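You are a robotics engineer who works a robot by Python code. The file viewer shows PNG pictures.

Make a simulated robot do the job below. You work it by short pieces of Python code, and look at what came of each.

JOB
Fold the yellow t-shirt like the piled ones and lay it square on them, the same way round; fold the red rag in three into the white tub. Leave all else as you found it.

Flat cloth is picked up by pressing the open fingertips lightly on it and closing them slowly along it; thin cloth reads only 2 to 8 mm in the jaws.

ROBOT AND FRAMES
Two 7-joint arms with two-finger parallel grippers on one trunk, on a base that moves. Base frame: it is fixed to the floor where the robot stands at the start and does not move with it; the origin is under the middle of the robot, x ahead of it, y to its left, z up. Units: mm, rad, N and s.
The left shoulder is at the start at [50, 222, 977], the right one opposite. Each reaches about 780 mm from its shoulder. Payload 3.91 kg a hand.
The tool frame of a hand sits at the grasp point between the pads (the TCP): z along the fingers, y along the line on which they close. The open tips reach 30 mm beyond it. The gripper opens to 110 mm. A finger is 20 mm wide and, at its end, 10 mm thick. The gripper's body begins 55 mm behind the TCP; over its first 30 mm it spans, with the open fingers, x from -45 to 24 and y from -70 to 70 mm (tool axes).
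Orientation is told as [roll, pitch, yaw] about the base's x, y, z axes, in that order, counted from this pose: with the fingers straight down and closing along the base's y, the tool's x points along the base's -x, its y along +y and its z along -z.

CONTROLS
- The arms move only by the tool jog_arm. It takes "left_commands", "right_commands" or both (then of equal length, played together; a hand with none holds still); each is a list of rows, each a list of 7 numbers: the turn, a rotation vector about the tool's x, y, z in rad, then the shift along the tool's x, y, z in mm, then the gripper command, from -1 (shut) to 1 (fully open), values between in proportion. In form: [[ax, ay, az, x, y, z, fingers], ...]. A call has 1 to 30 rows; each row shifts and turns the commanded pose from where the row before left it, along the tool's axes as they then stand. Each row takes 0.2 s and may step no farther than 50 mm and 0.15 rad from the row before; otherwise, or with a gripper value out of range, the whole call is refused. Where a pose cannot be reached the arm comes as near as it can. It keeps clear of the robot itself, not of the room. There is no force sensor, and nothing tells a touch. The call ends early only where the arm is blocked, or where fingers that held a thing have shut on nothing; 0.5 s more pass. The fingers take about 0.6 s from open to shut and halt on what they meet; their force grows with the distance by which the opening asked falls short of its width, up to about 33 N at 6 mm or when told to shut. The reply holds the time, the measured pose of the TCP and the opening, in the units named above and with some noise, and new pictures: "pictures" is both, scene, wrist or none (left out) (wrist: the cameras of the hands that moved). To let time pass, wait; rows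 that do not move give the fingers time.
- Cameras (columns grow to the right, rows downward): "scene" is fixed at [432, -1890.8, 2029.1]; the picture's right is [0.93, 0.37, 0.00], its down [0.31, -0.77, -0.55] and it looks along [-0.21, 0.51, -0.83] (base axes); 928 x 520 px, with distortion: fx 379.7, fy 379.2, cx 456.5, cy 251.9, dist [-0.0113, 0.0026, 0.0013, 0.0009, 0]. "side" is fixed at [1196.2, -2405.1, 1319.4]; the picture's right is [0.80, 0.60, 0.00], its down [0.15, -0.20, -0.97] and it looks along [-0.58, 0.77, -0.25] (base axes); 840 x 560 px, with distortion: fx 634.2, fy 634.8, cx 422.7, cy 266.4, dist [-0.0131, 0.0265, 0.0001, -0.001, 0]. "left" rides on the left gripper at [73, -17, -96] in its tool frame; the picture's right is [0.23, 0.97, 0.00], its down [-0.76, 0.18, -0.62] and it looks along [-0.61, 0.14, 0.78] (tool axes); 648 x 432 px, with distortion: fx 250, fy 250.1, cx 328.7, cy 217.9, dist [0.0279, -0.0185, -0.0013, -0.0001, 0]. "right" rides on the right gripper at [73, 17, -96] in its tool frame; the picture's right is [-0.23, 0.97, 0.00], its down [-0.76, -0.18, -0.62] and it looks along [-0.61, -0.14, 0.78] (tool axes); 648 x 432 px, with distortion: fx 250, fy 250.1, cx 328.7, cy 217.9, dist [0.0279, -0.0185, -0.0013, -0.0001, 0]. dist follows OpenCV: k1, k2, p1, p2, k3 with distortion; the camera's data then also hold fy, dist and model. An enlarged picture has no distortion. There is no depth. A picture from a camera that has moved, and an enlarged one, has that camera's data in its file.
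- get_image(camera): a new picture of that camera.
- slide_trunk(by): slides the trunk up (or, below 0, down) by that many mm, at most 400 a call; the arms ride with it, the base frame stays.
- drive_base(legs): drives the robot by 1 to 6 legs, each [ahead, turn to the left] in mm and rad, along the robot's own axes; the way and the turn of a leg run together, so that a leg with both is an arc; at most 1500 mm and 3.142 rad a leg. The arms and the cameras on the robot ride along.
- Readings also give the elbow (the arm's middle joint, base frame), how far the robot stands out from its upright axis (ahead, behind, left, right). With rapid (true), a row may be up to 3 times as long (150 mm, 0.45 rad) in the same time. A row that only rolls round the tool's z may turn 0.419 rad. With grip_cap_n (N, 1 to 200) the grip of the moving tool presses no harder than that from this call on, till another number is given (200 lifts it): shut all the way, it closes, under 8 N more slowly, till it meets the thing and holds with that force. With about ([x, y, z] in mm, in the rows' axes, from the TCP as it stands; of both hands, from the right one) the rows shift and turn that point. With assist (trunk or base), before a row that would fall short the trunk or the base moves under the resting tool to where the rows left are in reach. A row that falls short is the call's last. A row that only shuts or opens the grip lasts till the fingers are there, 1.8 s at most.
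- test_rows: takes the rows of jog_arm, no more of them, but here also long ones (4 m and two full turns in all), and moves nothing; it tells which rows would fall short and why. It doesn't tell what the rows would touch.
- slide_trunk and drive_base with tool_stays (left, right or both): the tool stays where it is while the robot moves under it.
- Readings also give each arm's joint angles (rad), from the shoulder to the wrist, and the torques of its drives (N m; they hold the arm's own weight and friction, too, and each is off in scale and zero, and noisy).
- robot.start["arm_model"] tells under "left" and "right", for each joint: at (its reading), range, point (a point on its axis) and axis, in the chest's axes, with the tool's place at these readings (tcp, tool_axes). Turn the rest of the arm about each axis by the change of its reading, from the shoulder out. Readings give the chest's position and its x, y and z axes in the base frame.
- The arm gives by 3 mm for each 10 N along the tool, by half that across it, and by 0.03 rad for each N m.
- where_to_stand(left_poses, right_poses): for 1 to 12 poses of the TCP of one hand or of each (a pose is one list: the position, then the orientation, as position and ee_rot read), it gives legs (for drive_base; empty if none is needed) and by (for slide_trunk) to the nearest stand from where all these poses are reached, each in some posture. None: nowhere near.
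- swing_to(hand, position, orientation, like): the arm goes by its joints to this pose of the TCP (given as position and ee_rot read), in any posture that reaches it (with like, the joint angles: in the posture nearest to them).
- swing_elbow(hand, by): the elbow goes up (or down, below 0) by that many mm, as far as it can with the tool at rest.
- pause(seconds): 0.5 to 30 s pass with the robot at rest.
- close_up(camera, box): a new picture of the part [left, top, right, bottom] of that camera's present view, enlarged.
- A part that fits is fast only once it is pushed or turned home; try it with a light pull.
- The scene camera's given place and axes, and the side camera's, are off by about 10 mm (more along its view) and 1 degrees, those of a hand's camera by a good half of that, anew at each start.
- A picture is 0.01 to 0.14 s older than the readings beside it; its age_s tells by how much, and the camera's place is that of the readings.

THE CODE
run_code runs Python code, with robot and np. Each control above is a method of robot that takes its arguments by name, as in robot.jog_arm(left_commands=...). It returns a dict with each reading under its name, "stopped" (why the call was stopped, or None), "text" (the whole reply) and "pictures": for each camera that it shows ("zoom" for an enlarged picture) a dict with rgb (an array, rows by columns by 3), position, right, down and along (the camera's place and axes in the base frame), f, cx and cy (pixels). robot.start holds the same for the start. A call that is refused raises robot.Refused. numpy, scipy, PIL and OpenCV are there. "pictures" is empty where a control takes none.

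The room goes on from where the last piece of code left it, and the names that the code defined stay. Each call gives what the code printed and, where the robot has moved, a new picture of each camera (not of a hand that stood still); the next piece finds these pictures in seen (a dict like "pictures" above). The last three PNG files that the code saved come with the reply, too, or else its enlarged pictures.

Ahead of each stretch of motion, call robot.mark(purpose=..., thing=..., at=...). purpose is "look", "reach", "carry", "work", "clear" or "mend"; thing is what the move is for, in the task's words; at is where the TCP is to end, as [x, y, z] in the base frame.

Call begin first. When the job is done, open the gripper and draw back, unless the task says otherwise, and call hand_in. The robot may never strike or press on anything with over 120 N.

Request:
begin()

```text
The code runs in /workdir/runs/start0.
t: 0.0
left_position: [428.2, 368.3, 1042.4]
left_ee_rot: [0.002, 0.0, -0.003]
left_finger_gap: 109.9
left_joint angles: [2.087, -0.358, 1.452, 1.368, 1.129, 1.939, 2.014]
left_joint torques: [10.36, 0.68, -5.45, -0.86, -0.09, -0.07, -0.21]
left_elbow: [297.0, 136.0, 1120.0]
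right_position: [339.5, -35.1, 1004.5]
right_ee_rot: [0.0, 0.0, -0.002]
right_finger_gap: 109.9
right_joint angles: [2.196, 0.377, -1.548, 1.742, -0.949, 1.709, -1.723]
right_joint torques: [15.02, 0.68, 6.96, -3.61, 0.0, 0.03, 0.03]
right_elbow: [280.0, -313.0, 1143.0]
trunk travel left (down, up): [-219.0, 264.0]
robot x, y, heading: [1.8, -0.0, 0.001]
stands out: [470.0, 290.0, 440.0, 370.0]
chest position: [-0.0, 0.0, 976.8]
chest axes: [[1.0, 0.0, 0.0], [0.0, 1.0, 0.0], [0.0, 0.0, 1.0]]
at 0 s; pictures: scene, right, left, side
```

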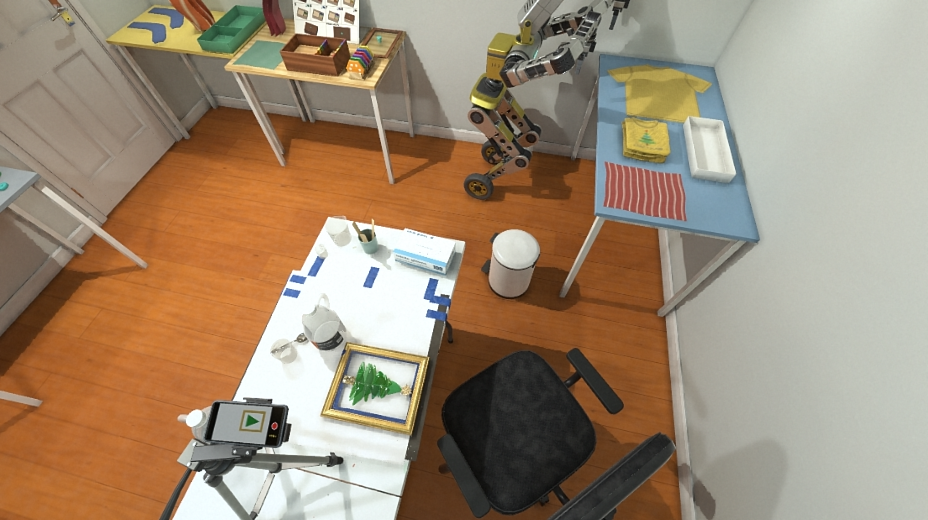

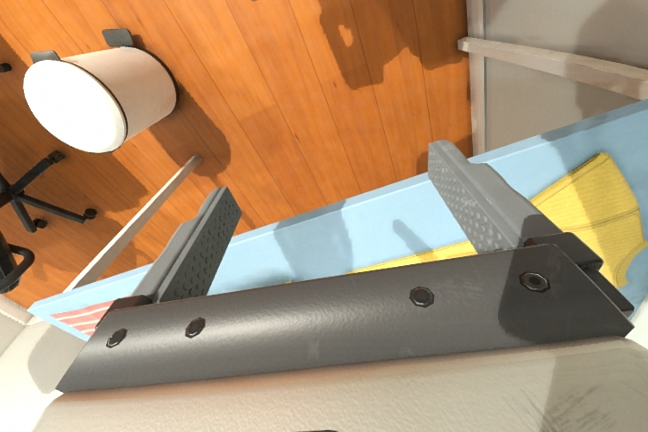

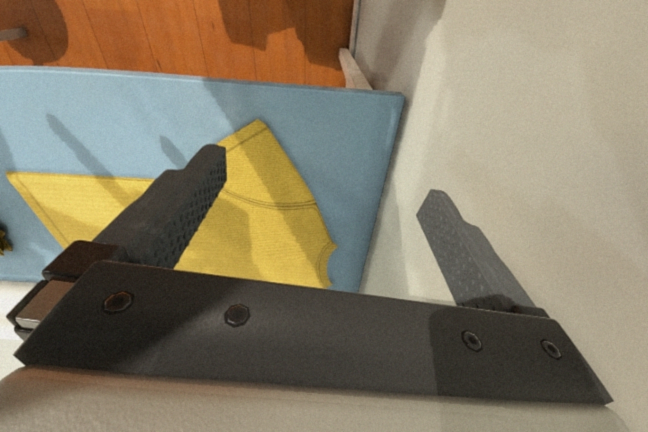

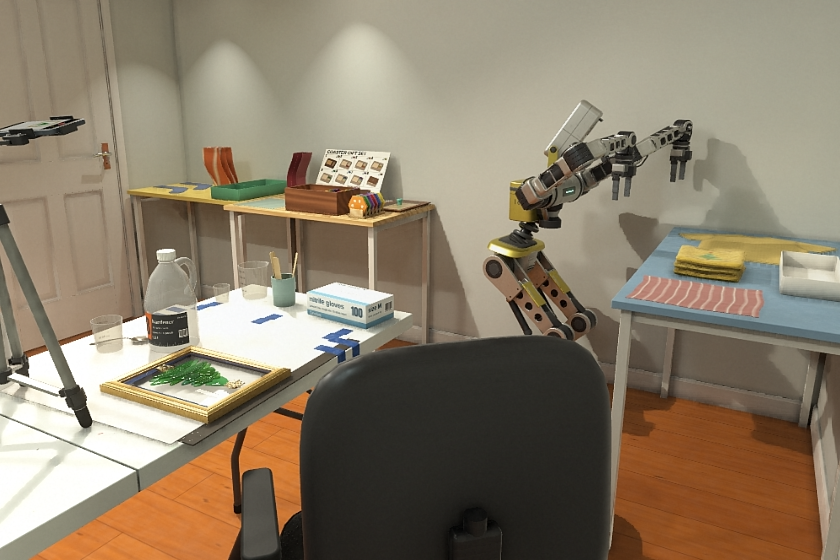

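```python
import os, json
from PIL import Image
print(robot.start.keys())
for k,v in robot.start.items():
    if k not in('pictures','text'): print(k, v)
for k,p in robot.start['pictures'].items():
    print(k,{a:b for a,b in p.items() if a!='rgb'})
z1=robot.close_up(camera='scene',box=[580,40,780,250])
print({a:b for a,b in z1['pictures']['zoom'].items() if a!='rgb'}, z1['pictures']['zoom']['rgb'].shape)
z2=robot.close_up(camera='side',box=[600,205,840,365])
z3=robot.close_up(camera='scene',box=[605,105,690,175])
```

```text
dict_keys(['stopped', 'text', 't', 'left_position', 'left_ee_rot', 'left_finger_gap', 'left_joint angles', 'left_joint torques', 'left_elbow', 'right_position', 'right_ee_rot', 'right_finger_gap', 'right_joint angles', 'right_joint torques', 'right_elbow', 'trunk travel left (down, up)', 'robot x, y, heading', 'stands out', 'chest position', 'chest axes', 'pictures', 'arm_model'])
stopped None
t 0.0
left_position [428.2, 368.3, 1042.4]
left_ee_rot [0.002, 0.0, -0.003]
left_finger_gap 109.9
left_joint angles [2.087, -0.358, 1.452, 1.368, 1.129, 1.939, 2.014]
left_joint torques [10.36, 0.68, -5.45, -0.86, -0.09, -0.07, -0.21]
left_elbow [297.0, 136.0, 1120.0]
right_position [339.5, -35.1, 1004.5]
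right_ee_rot [0.0, 0.0, -0.002]
right_finger_gap 109.9
right_joint angles [2.196, 0.377, -1.548, 1.742, -0.949, 1.709, -1.723]
right_joint torques [15.02, 0.68, 6.96, -3.61, 0.0, 0.03, 0.03]
right_elbow [280.0, -313.0, 1143.0]
trunk travel left (down, up) [-219.0, 264.0]
robot x, y, heading [1.8, -0.0, 0.001]
stands out [470.0, 290.0, 440.0, 370.0]
chest position [-0.0, 0.0, 976.8]
chest axes [[1.0, 0.0, 0.0], [0.0, 1.0, 0.0], [0.0, 0.0, 1.0]]
arm_model {'left': {'at': [2.08829, -0.35849, 1.45264, 1.36886, 1.12853, 1.93906, 2.01481], 'range': [[-1.15192, 2.96706], [-0.40143, 2.56563], [-2.56563, 2.56563], [0.03491, 2.51327], [-2.86234, 2.86234], [-2.00713, 2.00713], [-3.00197, 3.00197]], 'point': [[50.0, 157.8, 0.0], [50.0, 222.2, 0.0], [122.7, 190.9, 41.4], [297.1, 136.4, 143.3], [349.2, 203.3, 184.7], [428.1, 367.9, 255.6], [428.1, 368.0, 200.6]], 'axis': [[0.0, -1.0, 0.0], [-0.4947, 0.0, 0.8691], [-0.8138, 0.3509, -0.4632], [-0.5272, -0.1103, 0.8426], [-0.4028, -0.8406, -0.3621], [-0.9018, 0.4321, 0.0003], [-0.0007, -0.0022, 1.0]], 'slides': [False, False, False, False, False, False, False], 'tcp': [428.2, 368.3, 65.6], 'tool_axes': [[-1.0, 0.0028, -0.0007], [0.0028, 1.0, 0.0022], [0.0007, 0.0022, -1.0]]}, 'right': {'at': [2.19597, 0.37629, -1.54776, 1.74254, -0.94981, 1.70833, -1.72247], 'range': [[-1.15192, 2.96706], [-0.40143, 2.56563], [-2.56563, 2.56563], [0.03491, 2.51327], [-2.86234, 2.86234], [-2.00713, 2.00713], [-3.00197, 3.00197]], 'point': [[50.0, -157.8, 0.0], [50.0, -222.2, 0.0], [117.3, -255.0, 48.6], [280.1, -313.0, 166.7], [309.9, -226.8, 190.8], [339.6, -35.1, 217.7], [339.5, -35.1, 162.7]], 'axis': [[0.0, -1.0, 0.0], [0.5852, 0.0, -0.8109], [0.7542, -0.3674, 0.5443], [-0.5919, -0.0214, 0.8057], [0.1514, 0.9789, 0.1371], [-0.9883, 0.1528, 0.0002], [-0.0002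, 0.0001, -1.0]], 'slides': [False, False, False, False, False, False, False], 'tcp': [339.5, -35.1, 27.7], 'tool_axes': [[-1.0, 0.0018, 0.0002], [0.0018, 1.0, 0.0001], [-0.0002, 0.0001, -1.0]]}}
scene {'position': array([  432. , -1890.8,  2029.1]), 'right': array([0.9277, 0.3733, 0.    ]), 'down': array([ 0.3109, -0.7728, -0.5533]), 'along': array([-0.2065,  0.5133, -0.833 ]), 'f': 379.7, 'cx': 456.5, 'cy': 251.9, 'fy': 379.2, 'dist': array([-0.0113,  0.0026,  0.0013,  0.0009,  0.    ]), 'model': 'radial', 'age_s': 0.095}
right {'position': array([ 265.5,  -17.6, 1100.2]), 'right': array([2.299e-01, 9.732e-01, 2.000e-04]), 'down': array([ 0.7602, -0.1797,  0.6243]), 'along': array([ 0.6076, -0.1435, -0.7812]), 'f': 250.0, 'cx': 328.7, 'cy': 217.9, 'fy': 250.1, 'dist': array([ 0.0279, -0.0185, -0.0013, -0.0001,  0.    ]), 'model': 'radial', 'age_s': 0.036}
left {'position': array([ 355.5,  351.4, 1137.7]), 'right': array([-0.2234,  0.9748,  0.0012]), 'down': array([0.7607, 0.1736, 0.6253]), 'along': array([ 0.6094,  0.1406, -0.7803]), 'f': 250.0, 'cx': 328.7, 'cy': 217.9, 'fy': 250.1, 'dist': array([ 0.0279, -0.0185, -0.0013, -0.0001,  0.    ]), 'model': 'radial', 'age_s': 0.034}
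side {'position': array([ 1196.2, -2405.1,  1319.4]), 'right': array([0.7987, 0.6018, 0.    ]), 'down': array([ 0.1493, -0.1982, -0.9687]), 'along': array([-0.583 ,  0.7737, -0.2481]), 'f': 634.2, 'cx': 422.7, 'cy': 266.4, 'fy': 634.8, 'dist': array([-0.0131,  0.0265,  0.0001, -0.001 ,  0.    ]), 'model': 'radial', 'age_s': 0.086}
{'position': array([  432. , -1890.8,  2029.1]), 'right': array([0.9277, 0.3733, 0.    ]), 'down': array([ 0.3109, -0.7728, -0.5533]), 'along': array([-0.2065,  0.5133, -0.833 ]), 'f': 925.4, 'cx': -83.9, 'cy': 523.0, 'age_s': 0.095} (518, 928, 3)
at 0 s; pictures: 002_zoom.png, 003_zoom.png, 004_zoom.png
```

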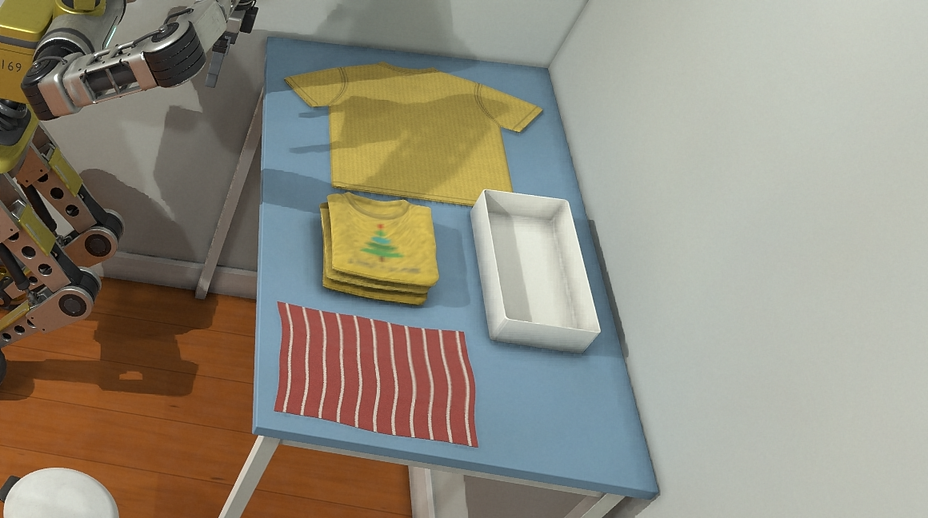

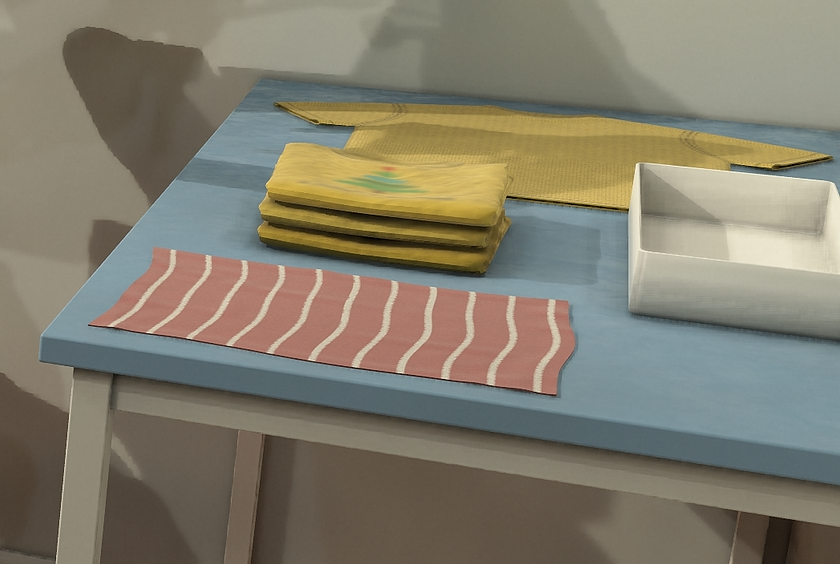

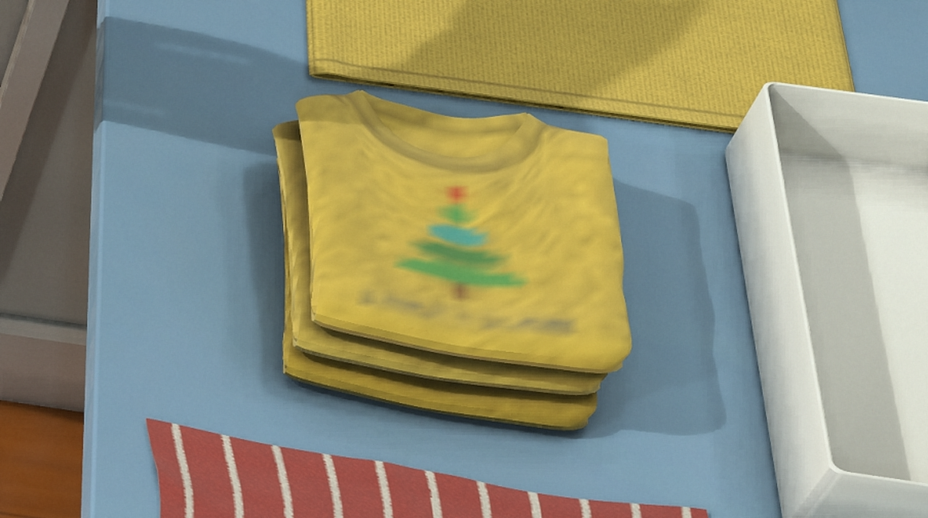

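```python
import cv2
def ray(cam,u,v):
    f=cam['f'];fy=cam.get('fy',f)
    if 'dist' in cam and cam['dist'] is not None:
        K=np.array([[f,0,cam['cx']],[0,fy,cam['cy']],[0,0,1.]])
        x,y=cv2.undistortPoints(np.array([[[u,v]]],float),K,np.array(cam['dist'],float))[0,0]
    else:
        x,y=(u-cam['cx'])/f,(v-cam['cy'])/fy
    d=np.array(cam['right'])*x+np.array(cam['down'])*y+np.array(cam['along'])
    return np.array(cam['position'],float),d/np.linalg.norm(d)
def onz(cam,u,v,z):
    o,d=ray(cam,u,v); return o+d*(z-o[2])/d[2]
def tri(*obs):
    A=np.zeros((3,3));b=np.zeros(3);rs=[]
    for cam,u,v in obs:
        o,d=ray(cam,u,v);M=np.eye(3)-np.outer(d,d);A+=M;b+=M@o;rs.append((o,M))
    p=np.linalg.solve(A,b)
    return p,[round(float(np.linalg.norm(M@(p-o))),1) for o,M in rs]
def proj(cam,P):
    P=np.atleast_2d(np.array(P,float))-np.array(cam['position'])
    X=np.stack([P@np.array(cam['right']),P@np.array(cam['down']),P@np.array(cam['along'])],1)
    x=X[:,0]/X[:,2];y=X[:,1]/X[:,2]
    if 'dist' in cam and cam['dist'] is not None:
        k1,k2,p1,p2,k3=cam['dist'];r2=x*x+y*y
        s=1+k1*r2+k2*r2**2+k3*r2**3
        x,y=x*s+2*p1*x*y+p2*(r2+2*x*x),y*s+p1*(r2+2*y*y)+2*p2*x*y
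    return np.stack([cam['f']*x+cam['cx'],cam.get('fy',cam['f'])*y+cam['cy']],1)
np.set_printoptions(precision=1,suppress=True)
Z1=z1['pictures']['zoom'];Z2=z2['pictures']['zoom'];Z3=z3['pictures']['zoom']
pairs={'tableFR':((254,430),(41,335)),'tableFL':((267,37),(258,80)),'rag nearR':((275,410),(88,324)),'rag farR':((478,446),(557,395)),'rag nearL':((278,302),(154,248)),'rag farL':((465,332),(569,300)),
'sleeve near top':((285,78),(274,103)),'sleeve far top':((543,109),(832,157)),'tub a':((483,190),(638,163)),'tub b':((505,319),(642,251)),'tub c':((568,199),(834,181))}
for k,(a,b) in pairs.items(): print(k,tri((Z1,*a),(Z2,*b)))
z4=robot.close_up(camera='scene',box=[600,55,720,130]);Z4=z4['pictures']['zoom']
z5=robot.close_up(camera='side',box=[665,235,760,295]);Z5=z5['pictures']['zoom']
z6=robot.close_up(camera='side',box=[670,220,840,280]);Z6=z6['pictures']['zoom']
```

```text
tableFR (array([ 595. , -724.8,  784.3]), [1.6, 1.6])
tableFL (array([392.5, 575.2, 770.4]), [3.2, 3.2])
rag nearR (array([ 617.5, -671. ,  786.2]), [2.2, 2.2])
rag farR (array([ 955.2, -615.9,  779.8]), [2.2, 2.2])
rag nearL (array([ 577.5, -390.6,  782.7]), [0.5, 0.5])
rag farL (array([ 916.1, -339.7,  781.2]), [1.3, 1.3])
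sleeve near top (array([464.1, 392.9, 778.2]), [2.1, 2.1])
sleeve far top (array([1040.2,  499.7,  770.5]), [0.1, 0.1])
tub a (array([906. ,  41.6, 828.9]), [0.8, 0.8])
tub b (array([ 963.6, -338.6,  831.3]), [0.4, 0.4])
tub c (array([1067.7,   76.9,  827.5]), [0.1, 0.1])
at 0 s; pictures: 005_zoom.png, 006_zoom.png, 007_zoom.png
```

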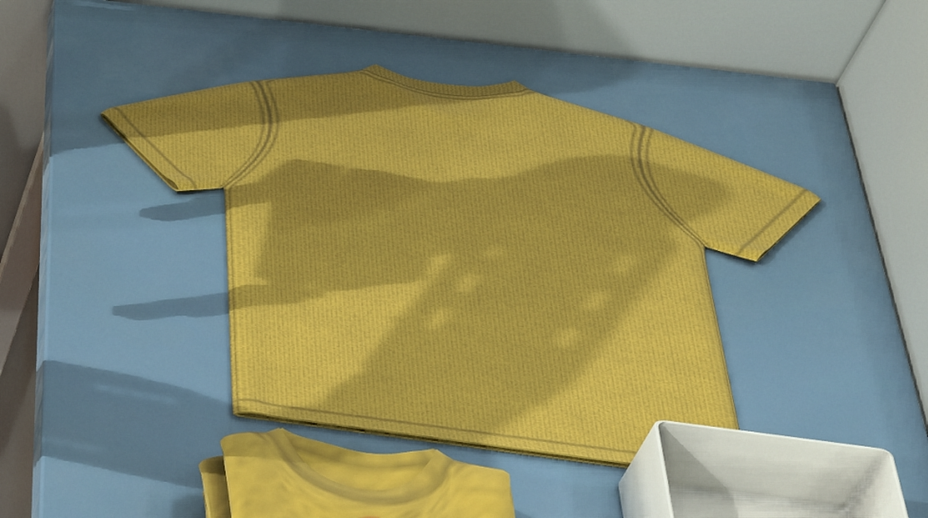

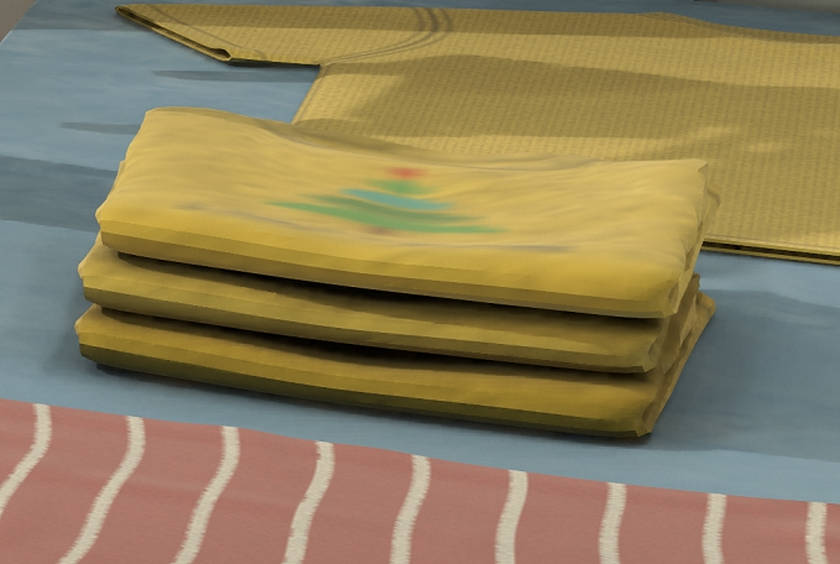

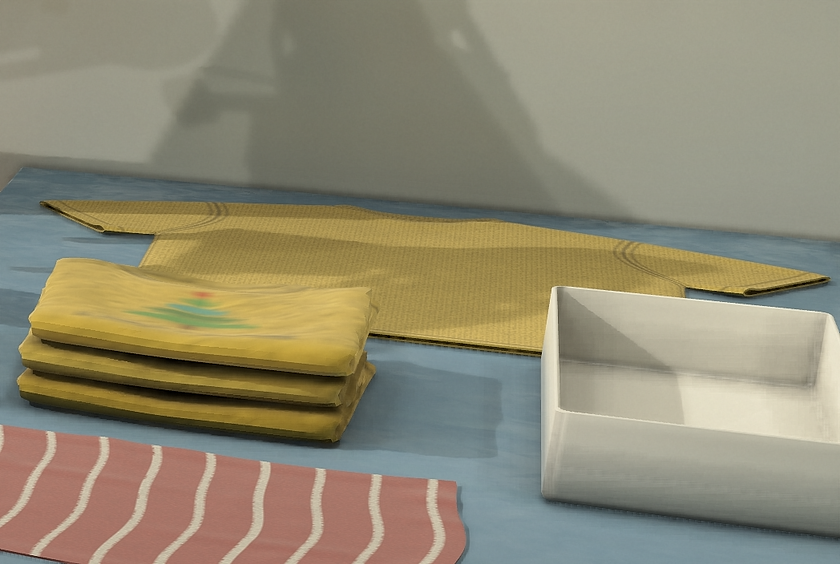

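```python
L0=robot.get_image(camera='left')['pictures']['left'];R0=robot.get_image(camera='right')['pictures']['right']
z7=robot.close_up(camera='left',box=[0,50,420,330]);Z7=z7['pictures']['zoom']
z8=robot.close_up(camera='right',box=[430,90,648,300]);Z8=z8['pictures']['zoom']
z9=robot.close_up(camera='right',box=[0,220,200,360]);Z9=z9['pictures']['zoom']
for Z in(Z7,Z8,Z9):print({a:b for a,b in Z.items() if a!='rgb'},Z['rgb'].shape)
```

```text
{'position': array([ 355.5,  351.4, 1137.7]), 'right': array([-0.2,  1. ,  0. ]), 'down': array([0.8, 0.2, 0.6]), 'along': array([ 0.6,  0.1, -0.8]), 'f': 376.0, 'cx': 511.1, 'cy': 261.5, 'age_s': 0.034} (436, 648, 3)
{'position': array([ 265.5,  -17.6, 1100.2]), 'right': array([0.2, 1. , 0. ]), 'down': array([ 0.8, -0.2,  0.6]), 'along': array([ 0.6, -0.1, -0.8]), 'f': 513.2, 'cx': -87.8, 'cy': 264.9, 'age_s': 0.036} (436, 648, 3)
{'position': array([ 265.5,  -17.6, 1100.2]), 'right': array([0.2, 1. , 0. ]), 'down': array([ 0.8, -0.2,  0.6]), 'along': array([ 0.6, -0.1, -0.8]), 'f': 753.4, 'cx': 1025.5, 'cy': -6.5, 'age_s': 0.036} (436, 648, 3)
at 0 s; pictures: 010_zoom.png, 011_zoom.png, 012_zoom.png
```

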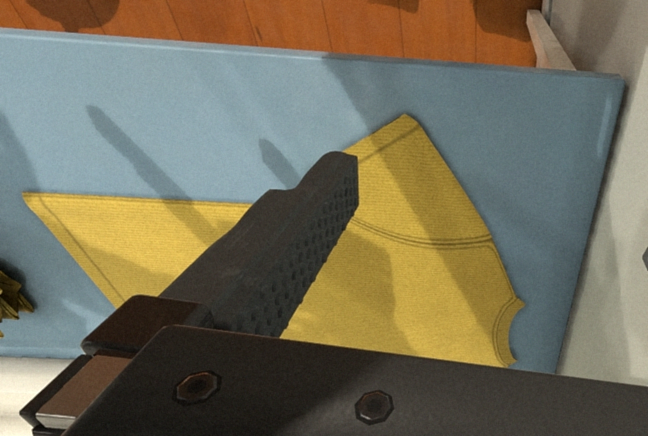

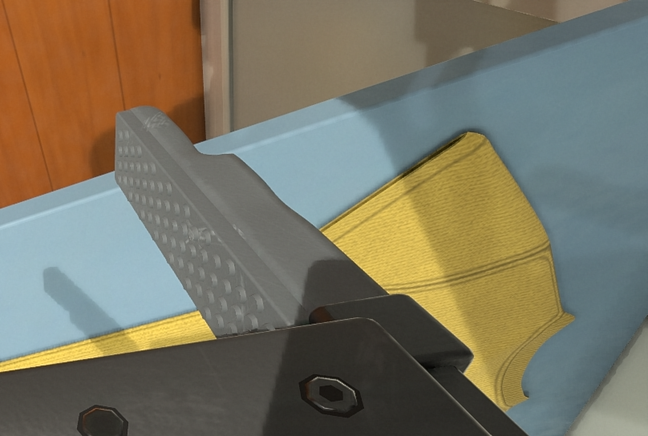

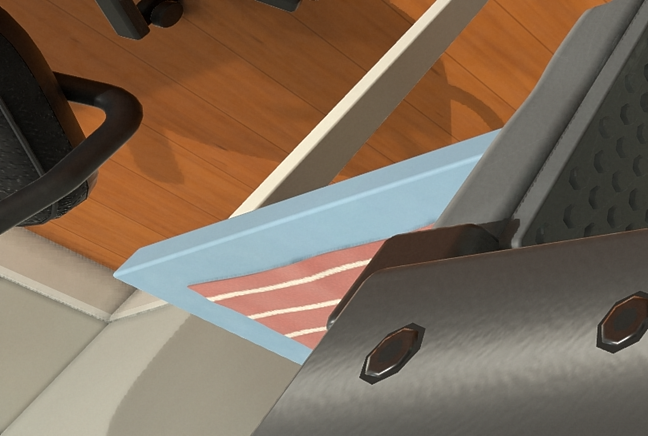

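```python
za=robot.close_up(camera='side',box=[590,110,720,210]);Za=za['pictures']['zoom']
zb=robot.close_up(camera='scene',box=[560,0,660,70]);Zb=zb['pictures']['zoom']
zc=robot.close_up(camera='scene',box=[590,150,700,230]);Zc=zc['pictures']['zoom']
for nm,Z in(('side',Za),('scene',Zb)):
    for h,p in(('L',[428.2,368.3,1042.4]),('R',[339.5,-35.1,1004.5])):
        print(nm,h,proj(Z,[np.array(p)+[0,s*60,-30] for s in(-1,1)]))
```

```text
side L [[496.4 398.6]
 [543.9 383.9]]
side R [[171.2 503.1]
 [235.8 483. ]]
scene L [[483.5 260.2]
 [509.6 182.9]]
scene R [[229.8 584.6]
 [266.4 490.2]]
at 0 s; pictures: 013_zoom.png, 014_zoom.png, 015_zoom.png
```

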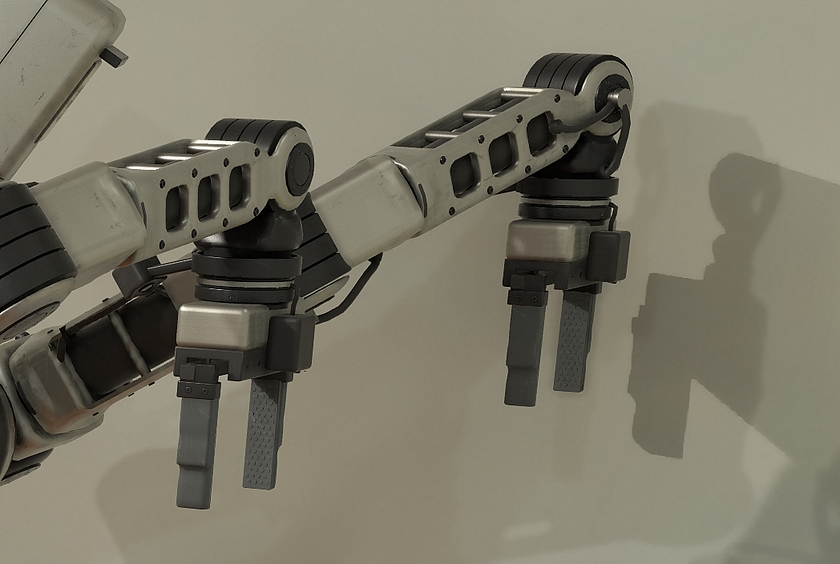

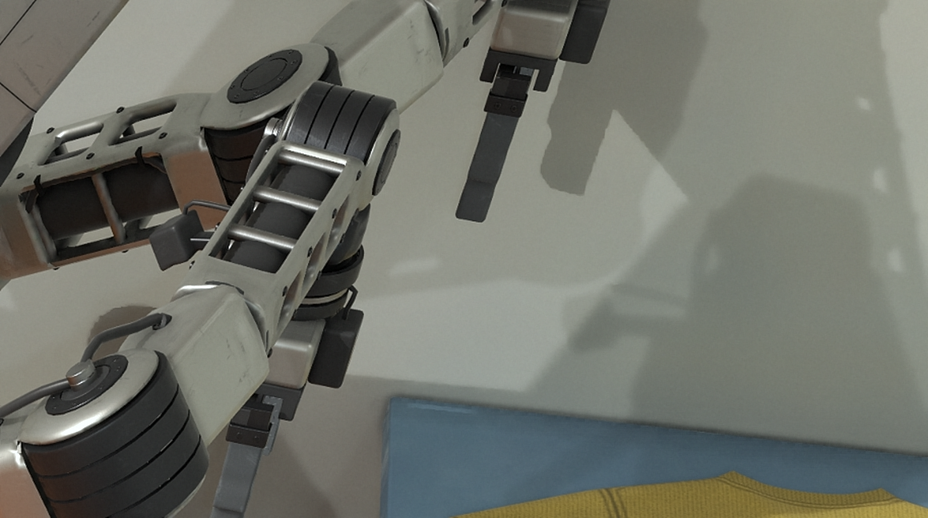

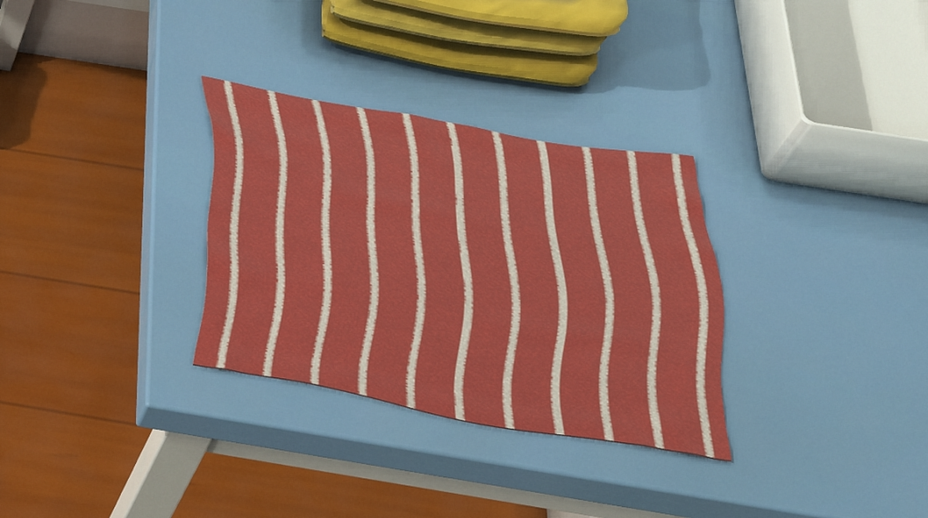

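```python
from scipy.optimize import least_squares
from scipy.spatial.transform import Rotation as Rot
def corr(cam,c):
    cam=dict(cam);R=Rot.from_rotvec(c[:3]).as_matrix()
    for k in('right','down','along'):cam[k]=R@np.array(cam[k])
    cam['position']=np.array(cam['position'])+c[3:6];return cam
cams={'Z1':(Z1,0),'Z3':(Z3,0),'Z4':(Z4,0),'Zb':(Zb,0),'Zc':(Zc,0),'Z2':(Z2,1),'Z5':(Z5,1),'Z6':(Z6,1),'Za':(Za,1),'Z7':(Z7,2),'Z8':(Z8,3),'Z9':(Z9,3)}
# name: (height above table or None, obs)
pts={'slvNT':(4,[('Z4',102,111),('Z6',40,202),('Z5',116,8),('Z7',408,113),('Z8',472,131)]),
'hemN':(4,[('Z4',234,413),('Z7',22,193)]),
'colN':(4,[('Z4',378,65),('Z7',524,304),('Z8',575,317),('Zb',731,471)]),
'colF':(4,[('Z4',515,80),('Z7',516,361),('Z8',529,398),('Zb',882,487)]),
'shN':(4,[('Z4',261,80),('Z7',492,240),('Z8',550,247),('Z6',215,202)]),
'pitN':(4,[('Z4',224,188),('Z6',155,234),('Z5',320,65)]),
'slvNB':(4,[('Z4',178,190),('Z6',103,229),('Z5',229,56)]),
'slvFT':(4,[('Z4',821,199),('Z6',829,277)]),
'slvFB':(4,[('Z4',756,260),('Z6',747,293)]),
'pitF':(4,[('Z4',705,247),('Z6',685,288)]),
'shF':(4,[('Z4',644,125),('Z6',632,242)]),
'tFL':(-2,[('Zb',390,397),('Z2',258,80),('Z7',625,78)]),
'tFR':(-2,[('Zc',143,405),('Z2',41,336),('Z9',113,275)]),
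'ragNR':(2,[('Zc',193,364),('Z2',88,324),('Z9',188,287)]),
'ragFR':(2,[('Zc',733,460),('Z2',557,394)]),
'ragNL':(2,[('Zc',202,76),('Z2',154,248)]),
'ragFL':(2,[('Zc',693,156),('Z2',569,300)]),
'tubNL':(None,[('Z4',661,421),('Z6',555,286)]),
'tubFL':(None,[('Z4',892,450),('Z6',829,312)]),
'tubNR':(None,[('Zc',805,119),('Z6',559,409)]),
'star':(None,[('Z3',456,192),('Z5',405,173)]),
'trunk':(None,[('Z3',461,292),('Z5',379,230)]),
'pileFL':(None,[('Z3',607,138),('Z5',706,160)]),
'pileNL':(None,[('Z3',298,99),('Z5',148,111)]),
}
known=[('Za',520,405,[428.2,368.3-65,1012.4]),('Za',568,391,[428.2,368.3+55,1012.4]),('Za',193,508,[339.5,-35.1-65,974.5]),('Za',258,489,[339.5,-35.1+55,974.5]),('Zb',470,220,[428.2,368.3-65,1012.4])]
names=list(pts)
def unpack(x):
    C=x[:24].reshape(4,6);zt=x[24];P=x[25:].reshape(-1,3);return C,zt,P
def res(x):
    C,zt,P=unpack(x);r=[]
    cc={k:corr(c,C[i]) for k,(c,i) in cams.items()}
    for n,p in zip(names,P):
        h,obs=pts[n]
        for k,u,v in obs:
            r+=list((proj(cc[k],p)[0]-[u,v])/2.0)
        if h is not None:r.append((p[2]-zt-h)/1.5)
    for k,u,v,p in known:r+=list((proj(cc[k],p)[0]-[u,v])/2.0)
    for i in range(4):
        s=1 if i<2 else .55
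        r+=list(C[i,:3]/(0.012*s))+list(C[i,3:]/(8*s))
    return np.array(r)
x0=np.concatenate([np.zeros(24),[780]]+[tri(*[(cams[k][0],u,v) for k,u,v in pts[n][1]])[0] for n in names])
sol=least_squares(res,x0,loss='soft_l1',x_scale='jac')
C,zt,P=unpack(sol.x)
cov=np.linalg.inv(sol.jac.T@sol.jac)
print('zt',zt,np.sqrt(cov[24,24]),'rms',np.sqrt(np.mean(res(sol.x)**2)))
for i in range(4):print(np.degrees(C[i,:3]).round(2),C[i,3:])
PT=dict(zip(names,P))
for n in names:print(n,PT[n])
```

```text
zt 798.8153352253462 1.5539423061205488 rms 0.4080418054218871
[-0.4  0.1 -0.5] [ 0.  -9.8 -4.5]
[ 0.1 -0.4  0.4] [-2.2 -0.5  1.6]
[ 0.3  0.1 -0.2] [ 0.7  0.3 -2.7]
[ 0.5 -0.1  0.1] [ 2.2  0.3 -2.2]
slvNT [475.6 289.9 802.7]
hemN [631.3 -71.3 803.4]
colN [678.4 443.3 802.2]
colF [789.6 459.1 803.2]
shN [591.3 385.5 802.3]
pitN [585.3 217.5 802.1]
slvNB [550.6 199.4 803.9]
slvFT [1030.6  372.   803.1]
slvFB [987.  269.7 802.7]
pitF [947.9 272.8 801.9]
shF [893.2 429.1 802.7]
tFL [408.8 462.8 797.1]
tFR [ 598.2 -761.4  797.3]
ragNR [ 621.  -718.2  800.6]
ragFR [ 951.8 -675.   801.1]
ragNL [ 582.5 -448.1  800.5]
ragFL [ 911.9 -404.8  801.1]
tubNL [904.1 -49.5 854.8]
tubFL [1057.4  -23.7  854.6]
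tubNR [ 958.6 -406.6  853.8]
star [ 724.6 -236.6  855.5]
trunk [ 738.3 -329.1  853.6]
pileFL [ 809.1 -149.3  857. ]
pileNL [ 616.8 -177.9  853.9]
at 0 s; pictures: none, as the robot has not moved
```

```python
CS,CD,CL,CR=C
from PIL import ImageDraw
def ortho(cam,x0,x1,y0,y1,z,s=1.0,grid=50,name=None,marks=()):
    # picture: x to the right, y up
    xs=np.arange(x0,x1,1/s);ys=np.arange(y1,y0,-1/s)
    X,Y=np.meshgrid(xs,ys);Pp=np.stack([X.ravel(),Y.ravel(),np.full(X.size,z)],1)
    uv=proj(cam,Pp).astype(np.float32)
    dep=(Pp-np.array(cam['position']))@np.array(cam['along']);uv[dep<10]=-10
    im=cv2.remap(np.ascontiguousarray(cam['rgb']).astype(np.uint8),uv[:,0].reshape(X.shape),uv[:,1].reshape(X.shape),cv2.INTER_CUBIC)
    I=Image.fromarray(im);d=ImageDraw.Draw(I,'RGBA')
    if grid:
        for x in range(int(np.ceil(x0/grid)*grid),int(x1),grid):
            d.line([((x-x0)*s,0),((x-x0)*s,I.size[1])],fill=(0,0,0,60));d.text(((x-x0)*s+2,2),str(x),fill=(255,0,0))
        for y in range(int(np.ceil(y0/grid)*grid),int(y1),grid):
            d.line([(0,(y1-y)*s),(I.size[0],(y1-y)*s)],fill=(0,0,0,60));d.text((2,(y1-y)*s+2),str(y),fill=(255,0,0))
    for m in marks:
        u,v=(m[0]-x0)*s,(y1-m[1])*s;d.ellipse([u-3,v-3,u+3,v+3],outline=(255,0,255))
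    if name:I.save(name)
    return I
ortho(corr(Z1,CS),350,1300,-800,620,801,s=0.8,grid=100,name='o1.png')
ortho(corr(Z4,CS),420,1100,-120,520,802,s=1.4,name='o2.png')
ortho(corr(Z3,CS),560,900,-420,-100,855,s=2.5,name='o3.png')
print(onz(corr(Z1,CS),549,68,799),onz(corr(Z1,CS),660,490,799))
```

```text
[1042.3  558.4  799. ] [1229.5 -658.7  799. ]
at 0 s; pictures: o1.png, o2.png, o3.png
```

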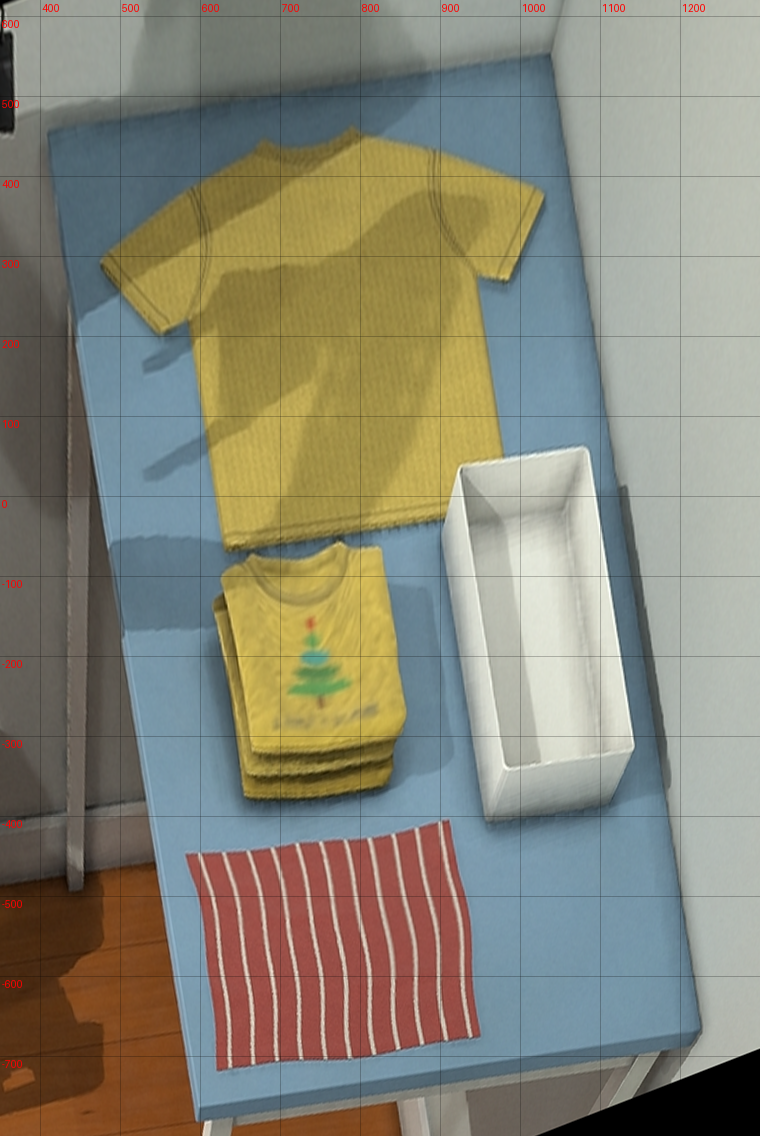

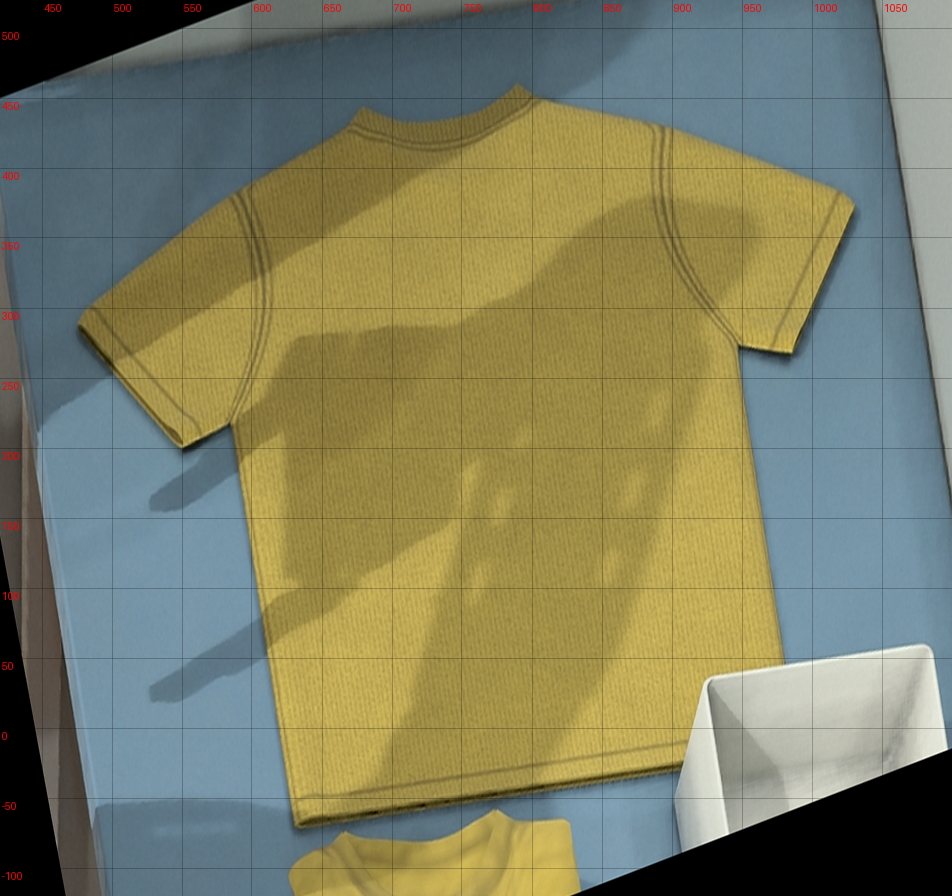

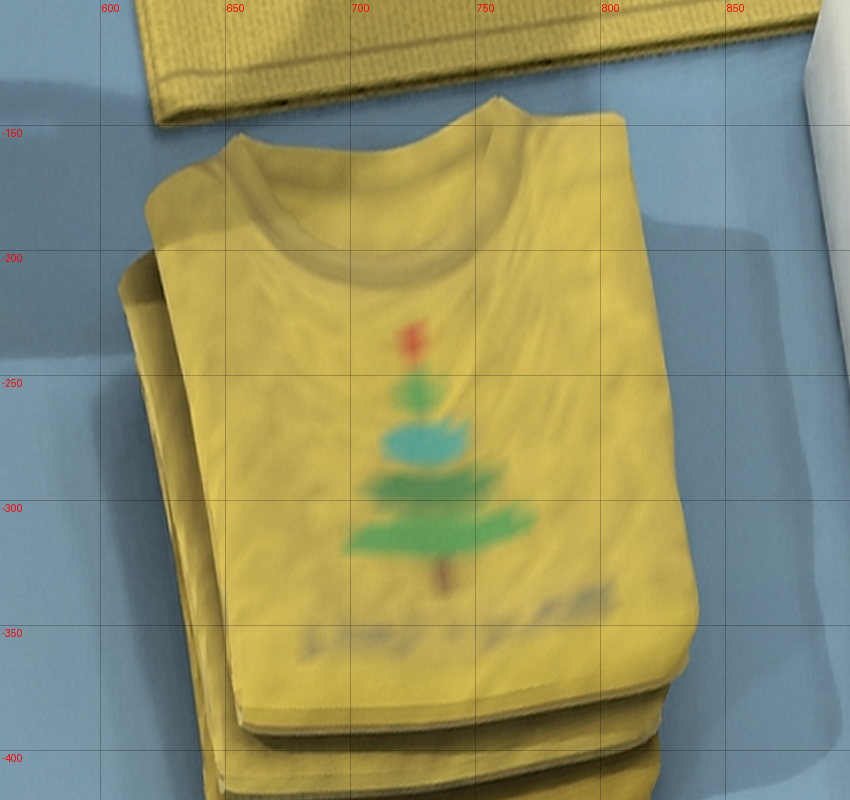

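```python
TH=np.radians(8.6)
RT=Rot.from_euler('z',TH).as_matrix()
def W(u,v,z=0):return RT@np.array([u,v,z],float)
def T(p):return np.array(p,float)@RT
for n in names:print(n,T(PT[n]))
zd=robot.close_up(camera='scene',box=[440,20,620,220]);Zd=corr(zd['pictures']['zoom'],CS)
ze=robot.close_up(camera='side',box=[460,90,700,400]);Ze=corr(ze['pictures']['zoom'],CD)
zf=robot.close_up(camera='scene',box=[470,180,780,400]);Zf=corr(zf['pictures']['zoom'],CS)
```

```text
slvNT [513.6 215.5 802.7]
hemN [ 613.5 -164.9  803.4]
colN [737.1 336.8 802.2]
colF [849.4 335.8 803.2]
shN [642.3 292.7 802.3]
pitN [611.2 127.5 802.1]
slvNB [574.2 114.9 803.9]
slvFT [1074.6  213.7  803.1]
slvFB [1016.2  119.1  802.7]
pitF [978.1 128.  801.9]
shF [947.3 290.7 802.7]
tFL [473.4 396.5 797.1]
tFR [ 477.6 -842.3  797.3]
ragNR [ 506.6 -803.   800.6]
ragFR [ 840.1 -809.7  801.1]
ragNL [ 508.9 -530.2  800.5]
ragFL [ 841.1 -536.6  801.1]
tubNL [ 886.5 -184.1  854.8]
tubFL [1042.  -181.5  854.6]
tubNR [ 887.  -545.3  853.8]
star [ 681.1 -342.3  855.5]
trunk [ 680.8 -435.8  853.6]
pileFL [ 777.6 -268.6  857. ]
pileNL [ 583.2 -268.1  853.9]
at 0 s; pictures: 016_zoom.png, 017_zoom.png, 018_zoom.png
```

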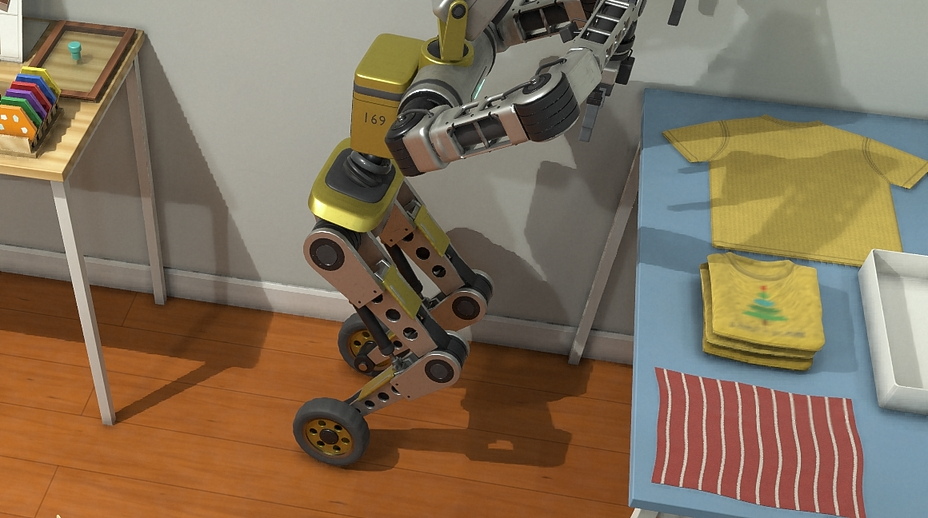

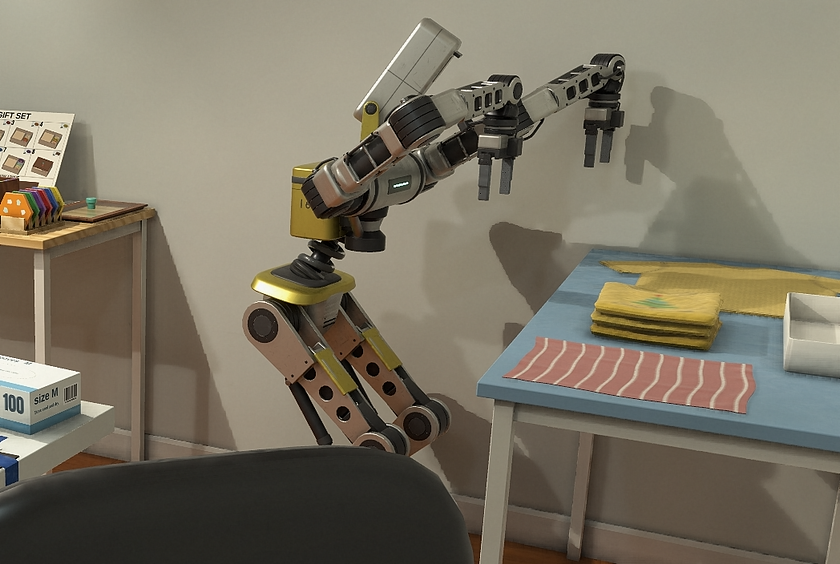

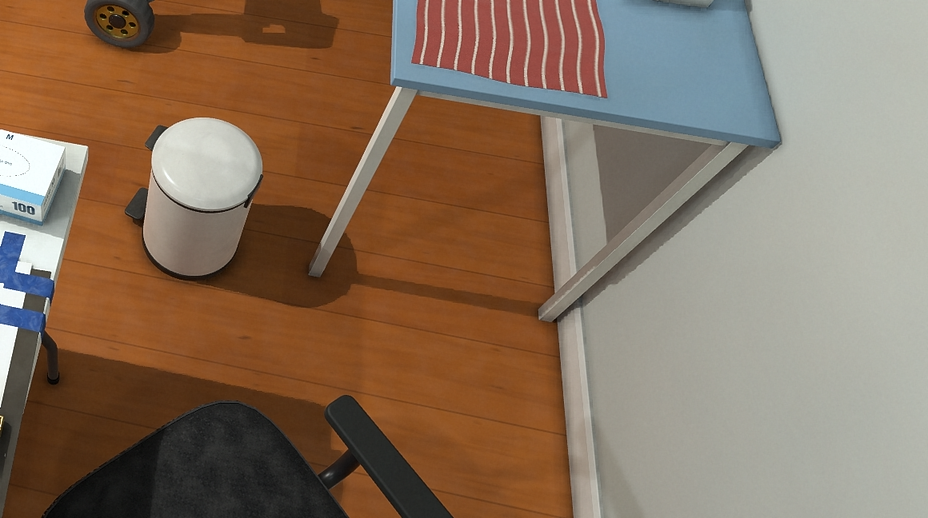

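```python
print('left wall foot',[T(onz(Zd,u,v,0)) for u,v in[(50,278),(250,308),(540,353),(620,366)]])
print('table leg NL',T(onz(Zd,574,364,0)))
print('far wall foot',[T(onz(Zf,u,v,0)) for u,v in[(546,170),(560,380),(571,510)]])
print('legs',T(onz(Zf,314,277,0)),T(onz(Zf,545,322,0)))
print('bin base',[T(onz(Zf,u,v,0)) for u,v in[(143,238),(190,281),(238,250)]],'top',[T(onz(Zf,u,v,280)) for u,v in[(152,160),(205,118),(263,165),(208,208)]])
print('knee R',tri((Zd,439,370),(Ze,372,447)),'hip R',tri((Zd,326,252),(Ze,262,326)))
print('hip plate front R corner',tri((Zd,375,222),(Ze,308,296)))
print('wheel R',onz(Zd,329,437,100))
print('under-chest thing',[onz(Ze,366,250,z) for z in(820,840,860,880)])
AM=robot.start['arm_model']
def fk(h,q):
    m=AM[h];R=np.eye(3);t=np.zeros(3);pp=[]
    for i in range(7):
        p=np.array(m['point'][i]);a=np.array(m['axis'][i]);a=a/np.linalg.norm(a)
        pp.append(R@p+t)
        Ri=Rot.from_rotvec(a*(q[i]-m['at'][i])).as_matrix()
        t=R@(p-Ri@p)+t;R=R@Ri
    return R@np.array(m['tcp'])+t,R@np.array(m['tool_axes']).T,np.array(pp)
for h in('left','right'):
    p=np.array(AM[h]['point']);print(np.linalg.norm(p[3]-p[1]),np.linalg.norm(p[5]-p[3]))
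    for e in(0.035,0.3,0.6,1.0):
        q=np.array(AM[h]['at']);q[3]=e;pp=fk(h,q)[2];print(e,np.linalg.norm(pp[5]-pp[1]))
print(fk('left',np.zeros(7)))
```

```text
left wall foot [array([-1129.3,   387.6,     0. ]), array([-475.2,  387.7,   -0. ]), array([414.7, 381.5,   0. ]), array([648.4, 377.4,   0. ])]
table leg NL [516.  356.4   0. ]
far wall foot [array([1107.7, -364. ,    0. ]), array([1101.3, -971.5,    0. ]), array([ 1103.1, -1271.2,     0. ])]
legs [ 517.4 -827.8    0. ] [1076.4 -826.6    0. ]
bin base [array([  77. , -812.3,    0. ]), array([ 214.2, -907.8,    0. ]), array([ 321.4, -793.2,    0. ])] top [array([  69.7, -757.1,  280. ]), array([ 174.7, -606.9,  280. ]), array([ 327. , -713.8,  280. ]), array([ 217. , -859.3,  280. ])]
knee R (array([ 165. , -185.3,  420.7]), [2.5, 2.5]) hip R (array([-136.6, -160.1,  642.9]), [1.4, 1.4])
hip plate front R corner (array([ -39.4, -126.7,  722.4]), [0.2, 0.2])
wheel R [ -91.9 -193.3  100. ]
under-chest thing [array([ 38.1,  -3.2, 820. ]), array([ 84.3, -99.1, 840. ]), array([ 130.4, -195. ,  860. ]), array([ 176.6, -290.9,  880. ])]
298.253147510634 288.7291810676572
0.035 586.2251398039251
0.3 585.0251465580112
0.6 571.3015054237942
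1.0 533.1461969154442
298.2943847946186 288.73804737166176
0.035 586.2778123733799
0.3 585.0708295094641
0.6 571.3383386043342
1.0 533.1700212984057
(array([  50. ,  222.2, -775.6]), array([[-1., -0., -0.],
       [-0.,  1., -0.],
       [ 0., -0., -1.]]), array([[  50. ,  157.8,    0. ],
       [  50. ,  222.2,    0. ],
       [  50. ,  222.2,  -89.3],
       [  70. ,  222.3, -297.6],
       [  50. ,  222.3, -389.8],
       [  50. ,  222.3, -585.6],
       [  50. ,  222.2, -640.6]]))
at 0 s; pictures: none, as the robot has not moved
```

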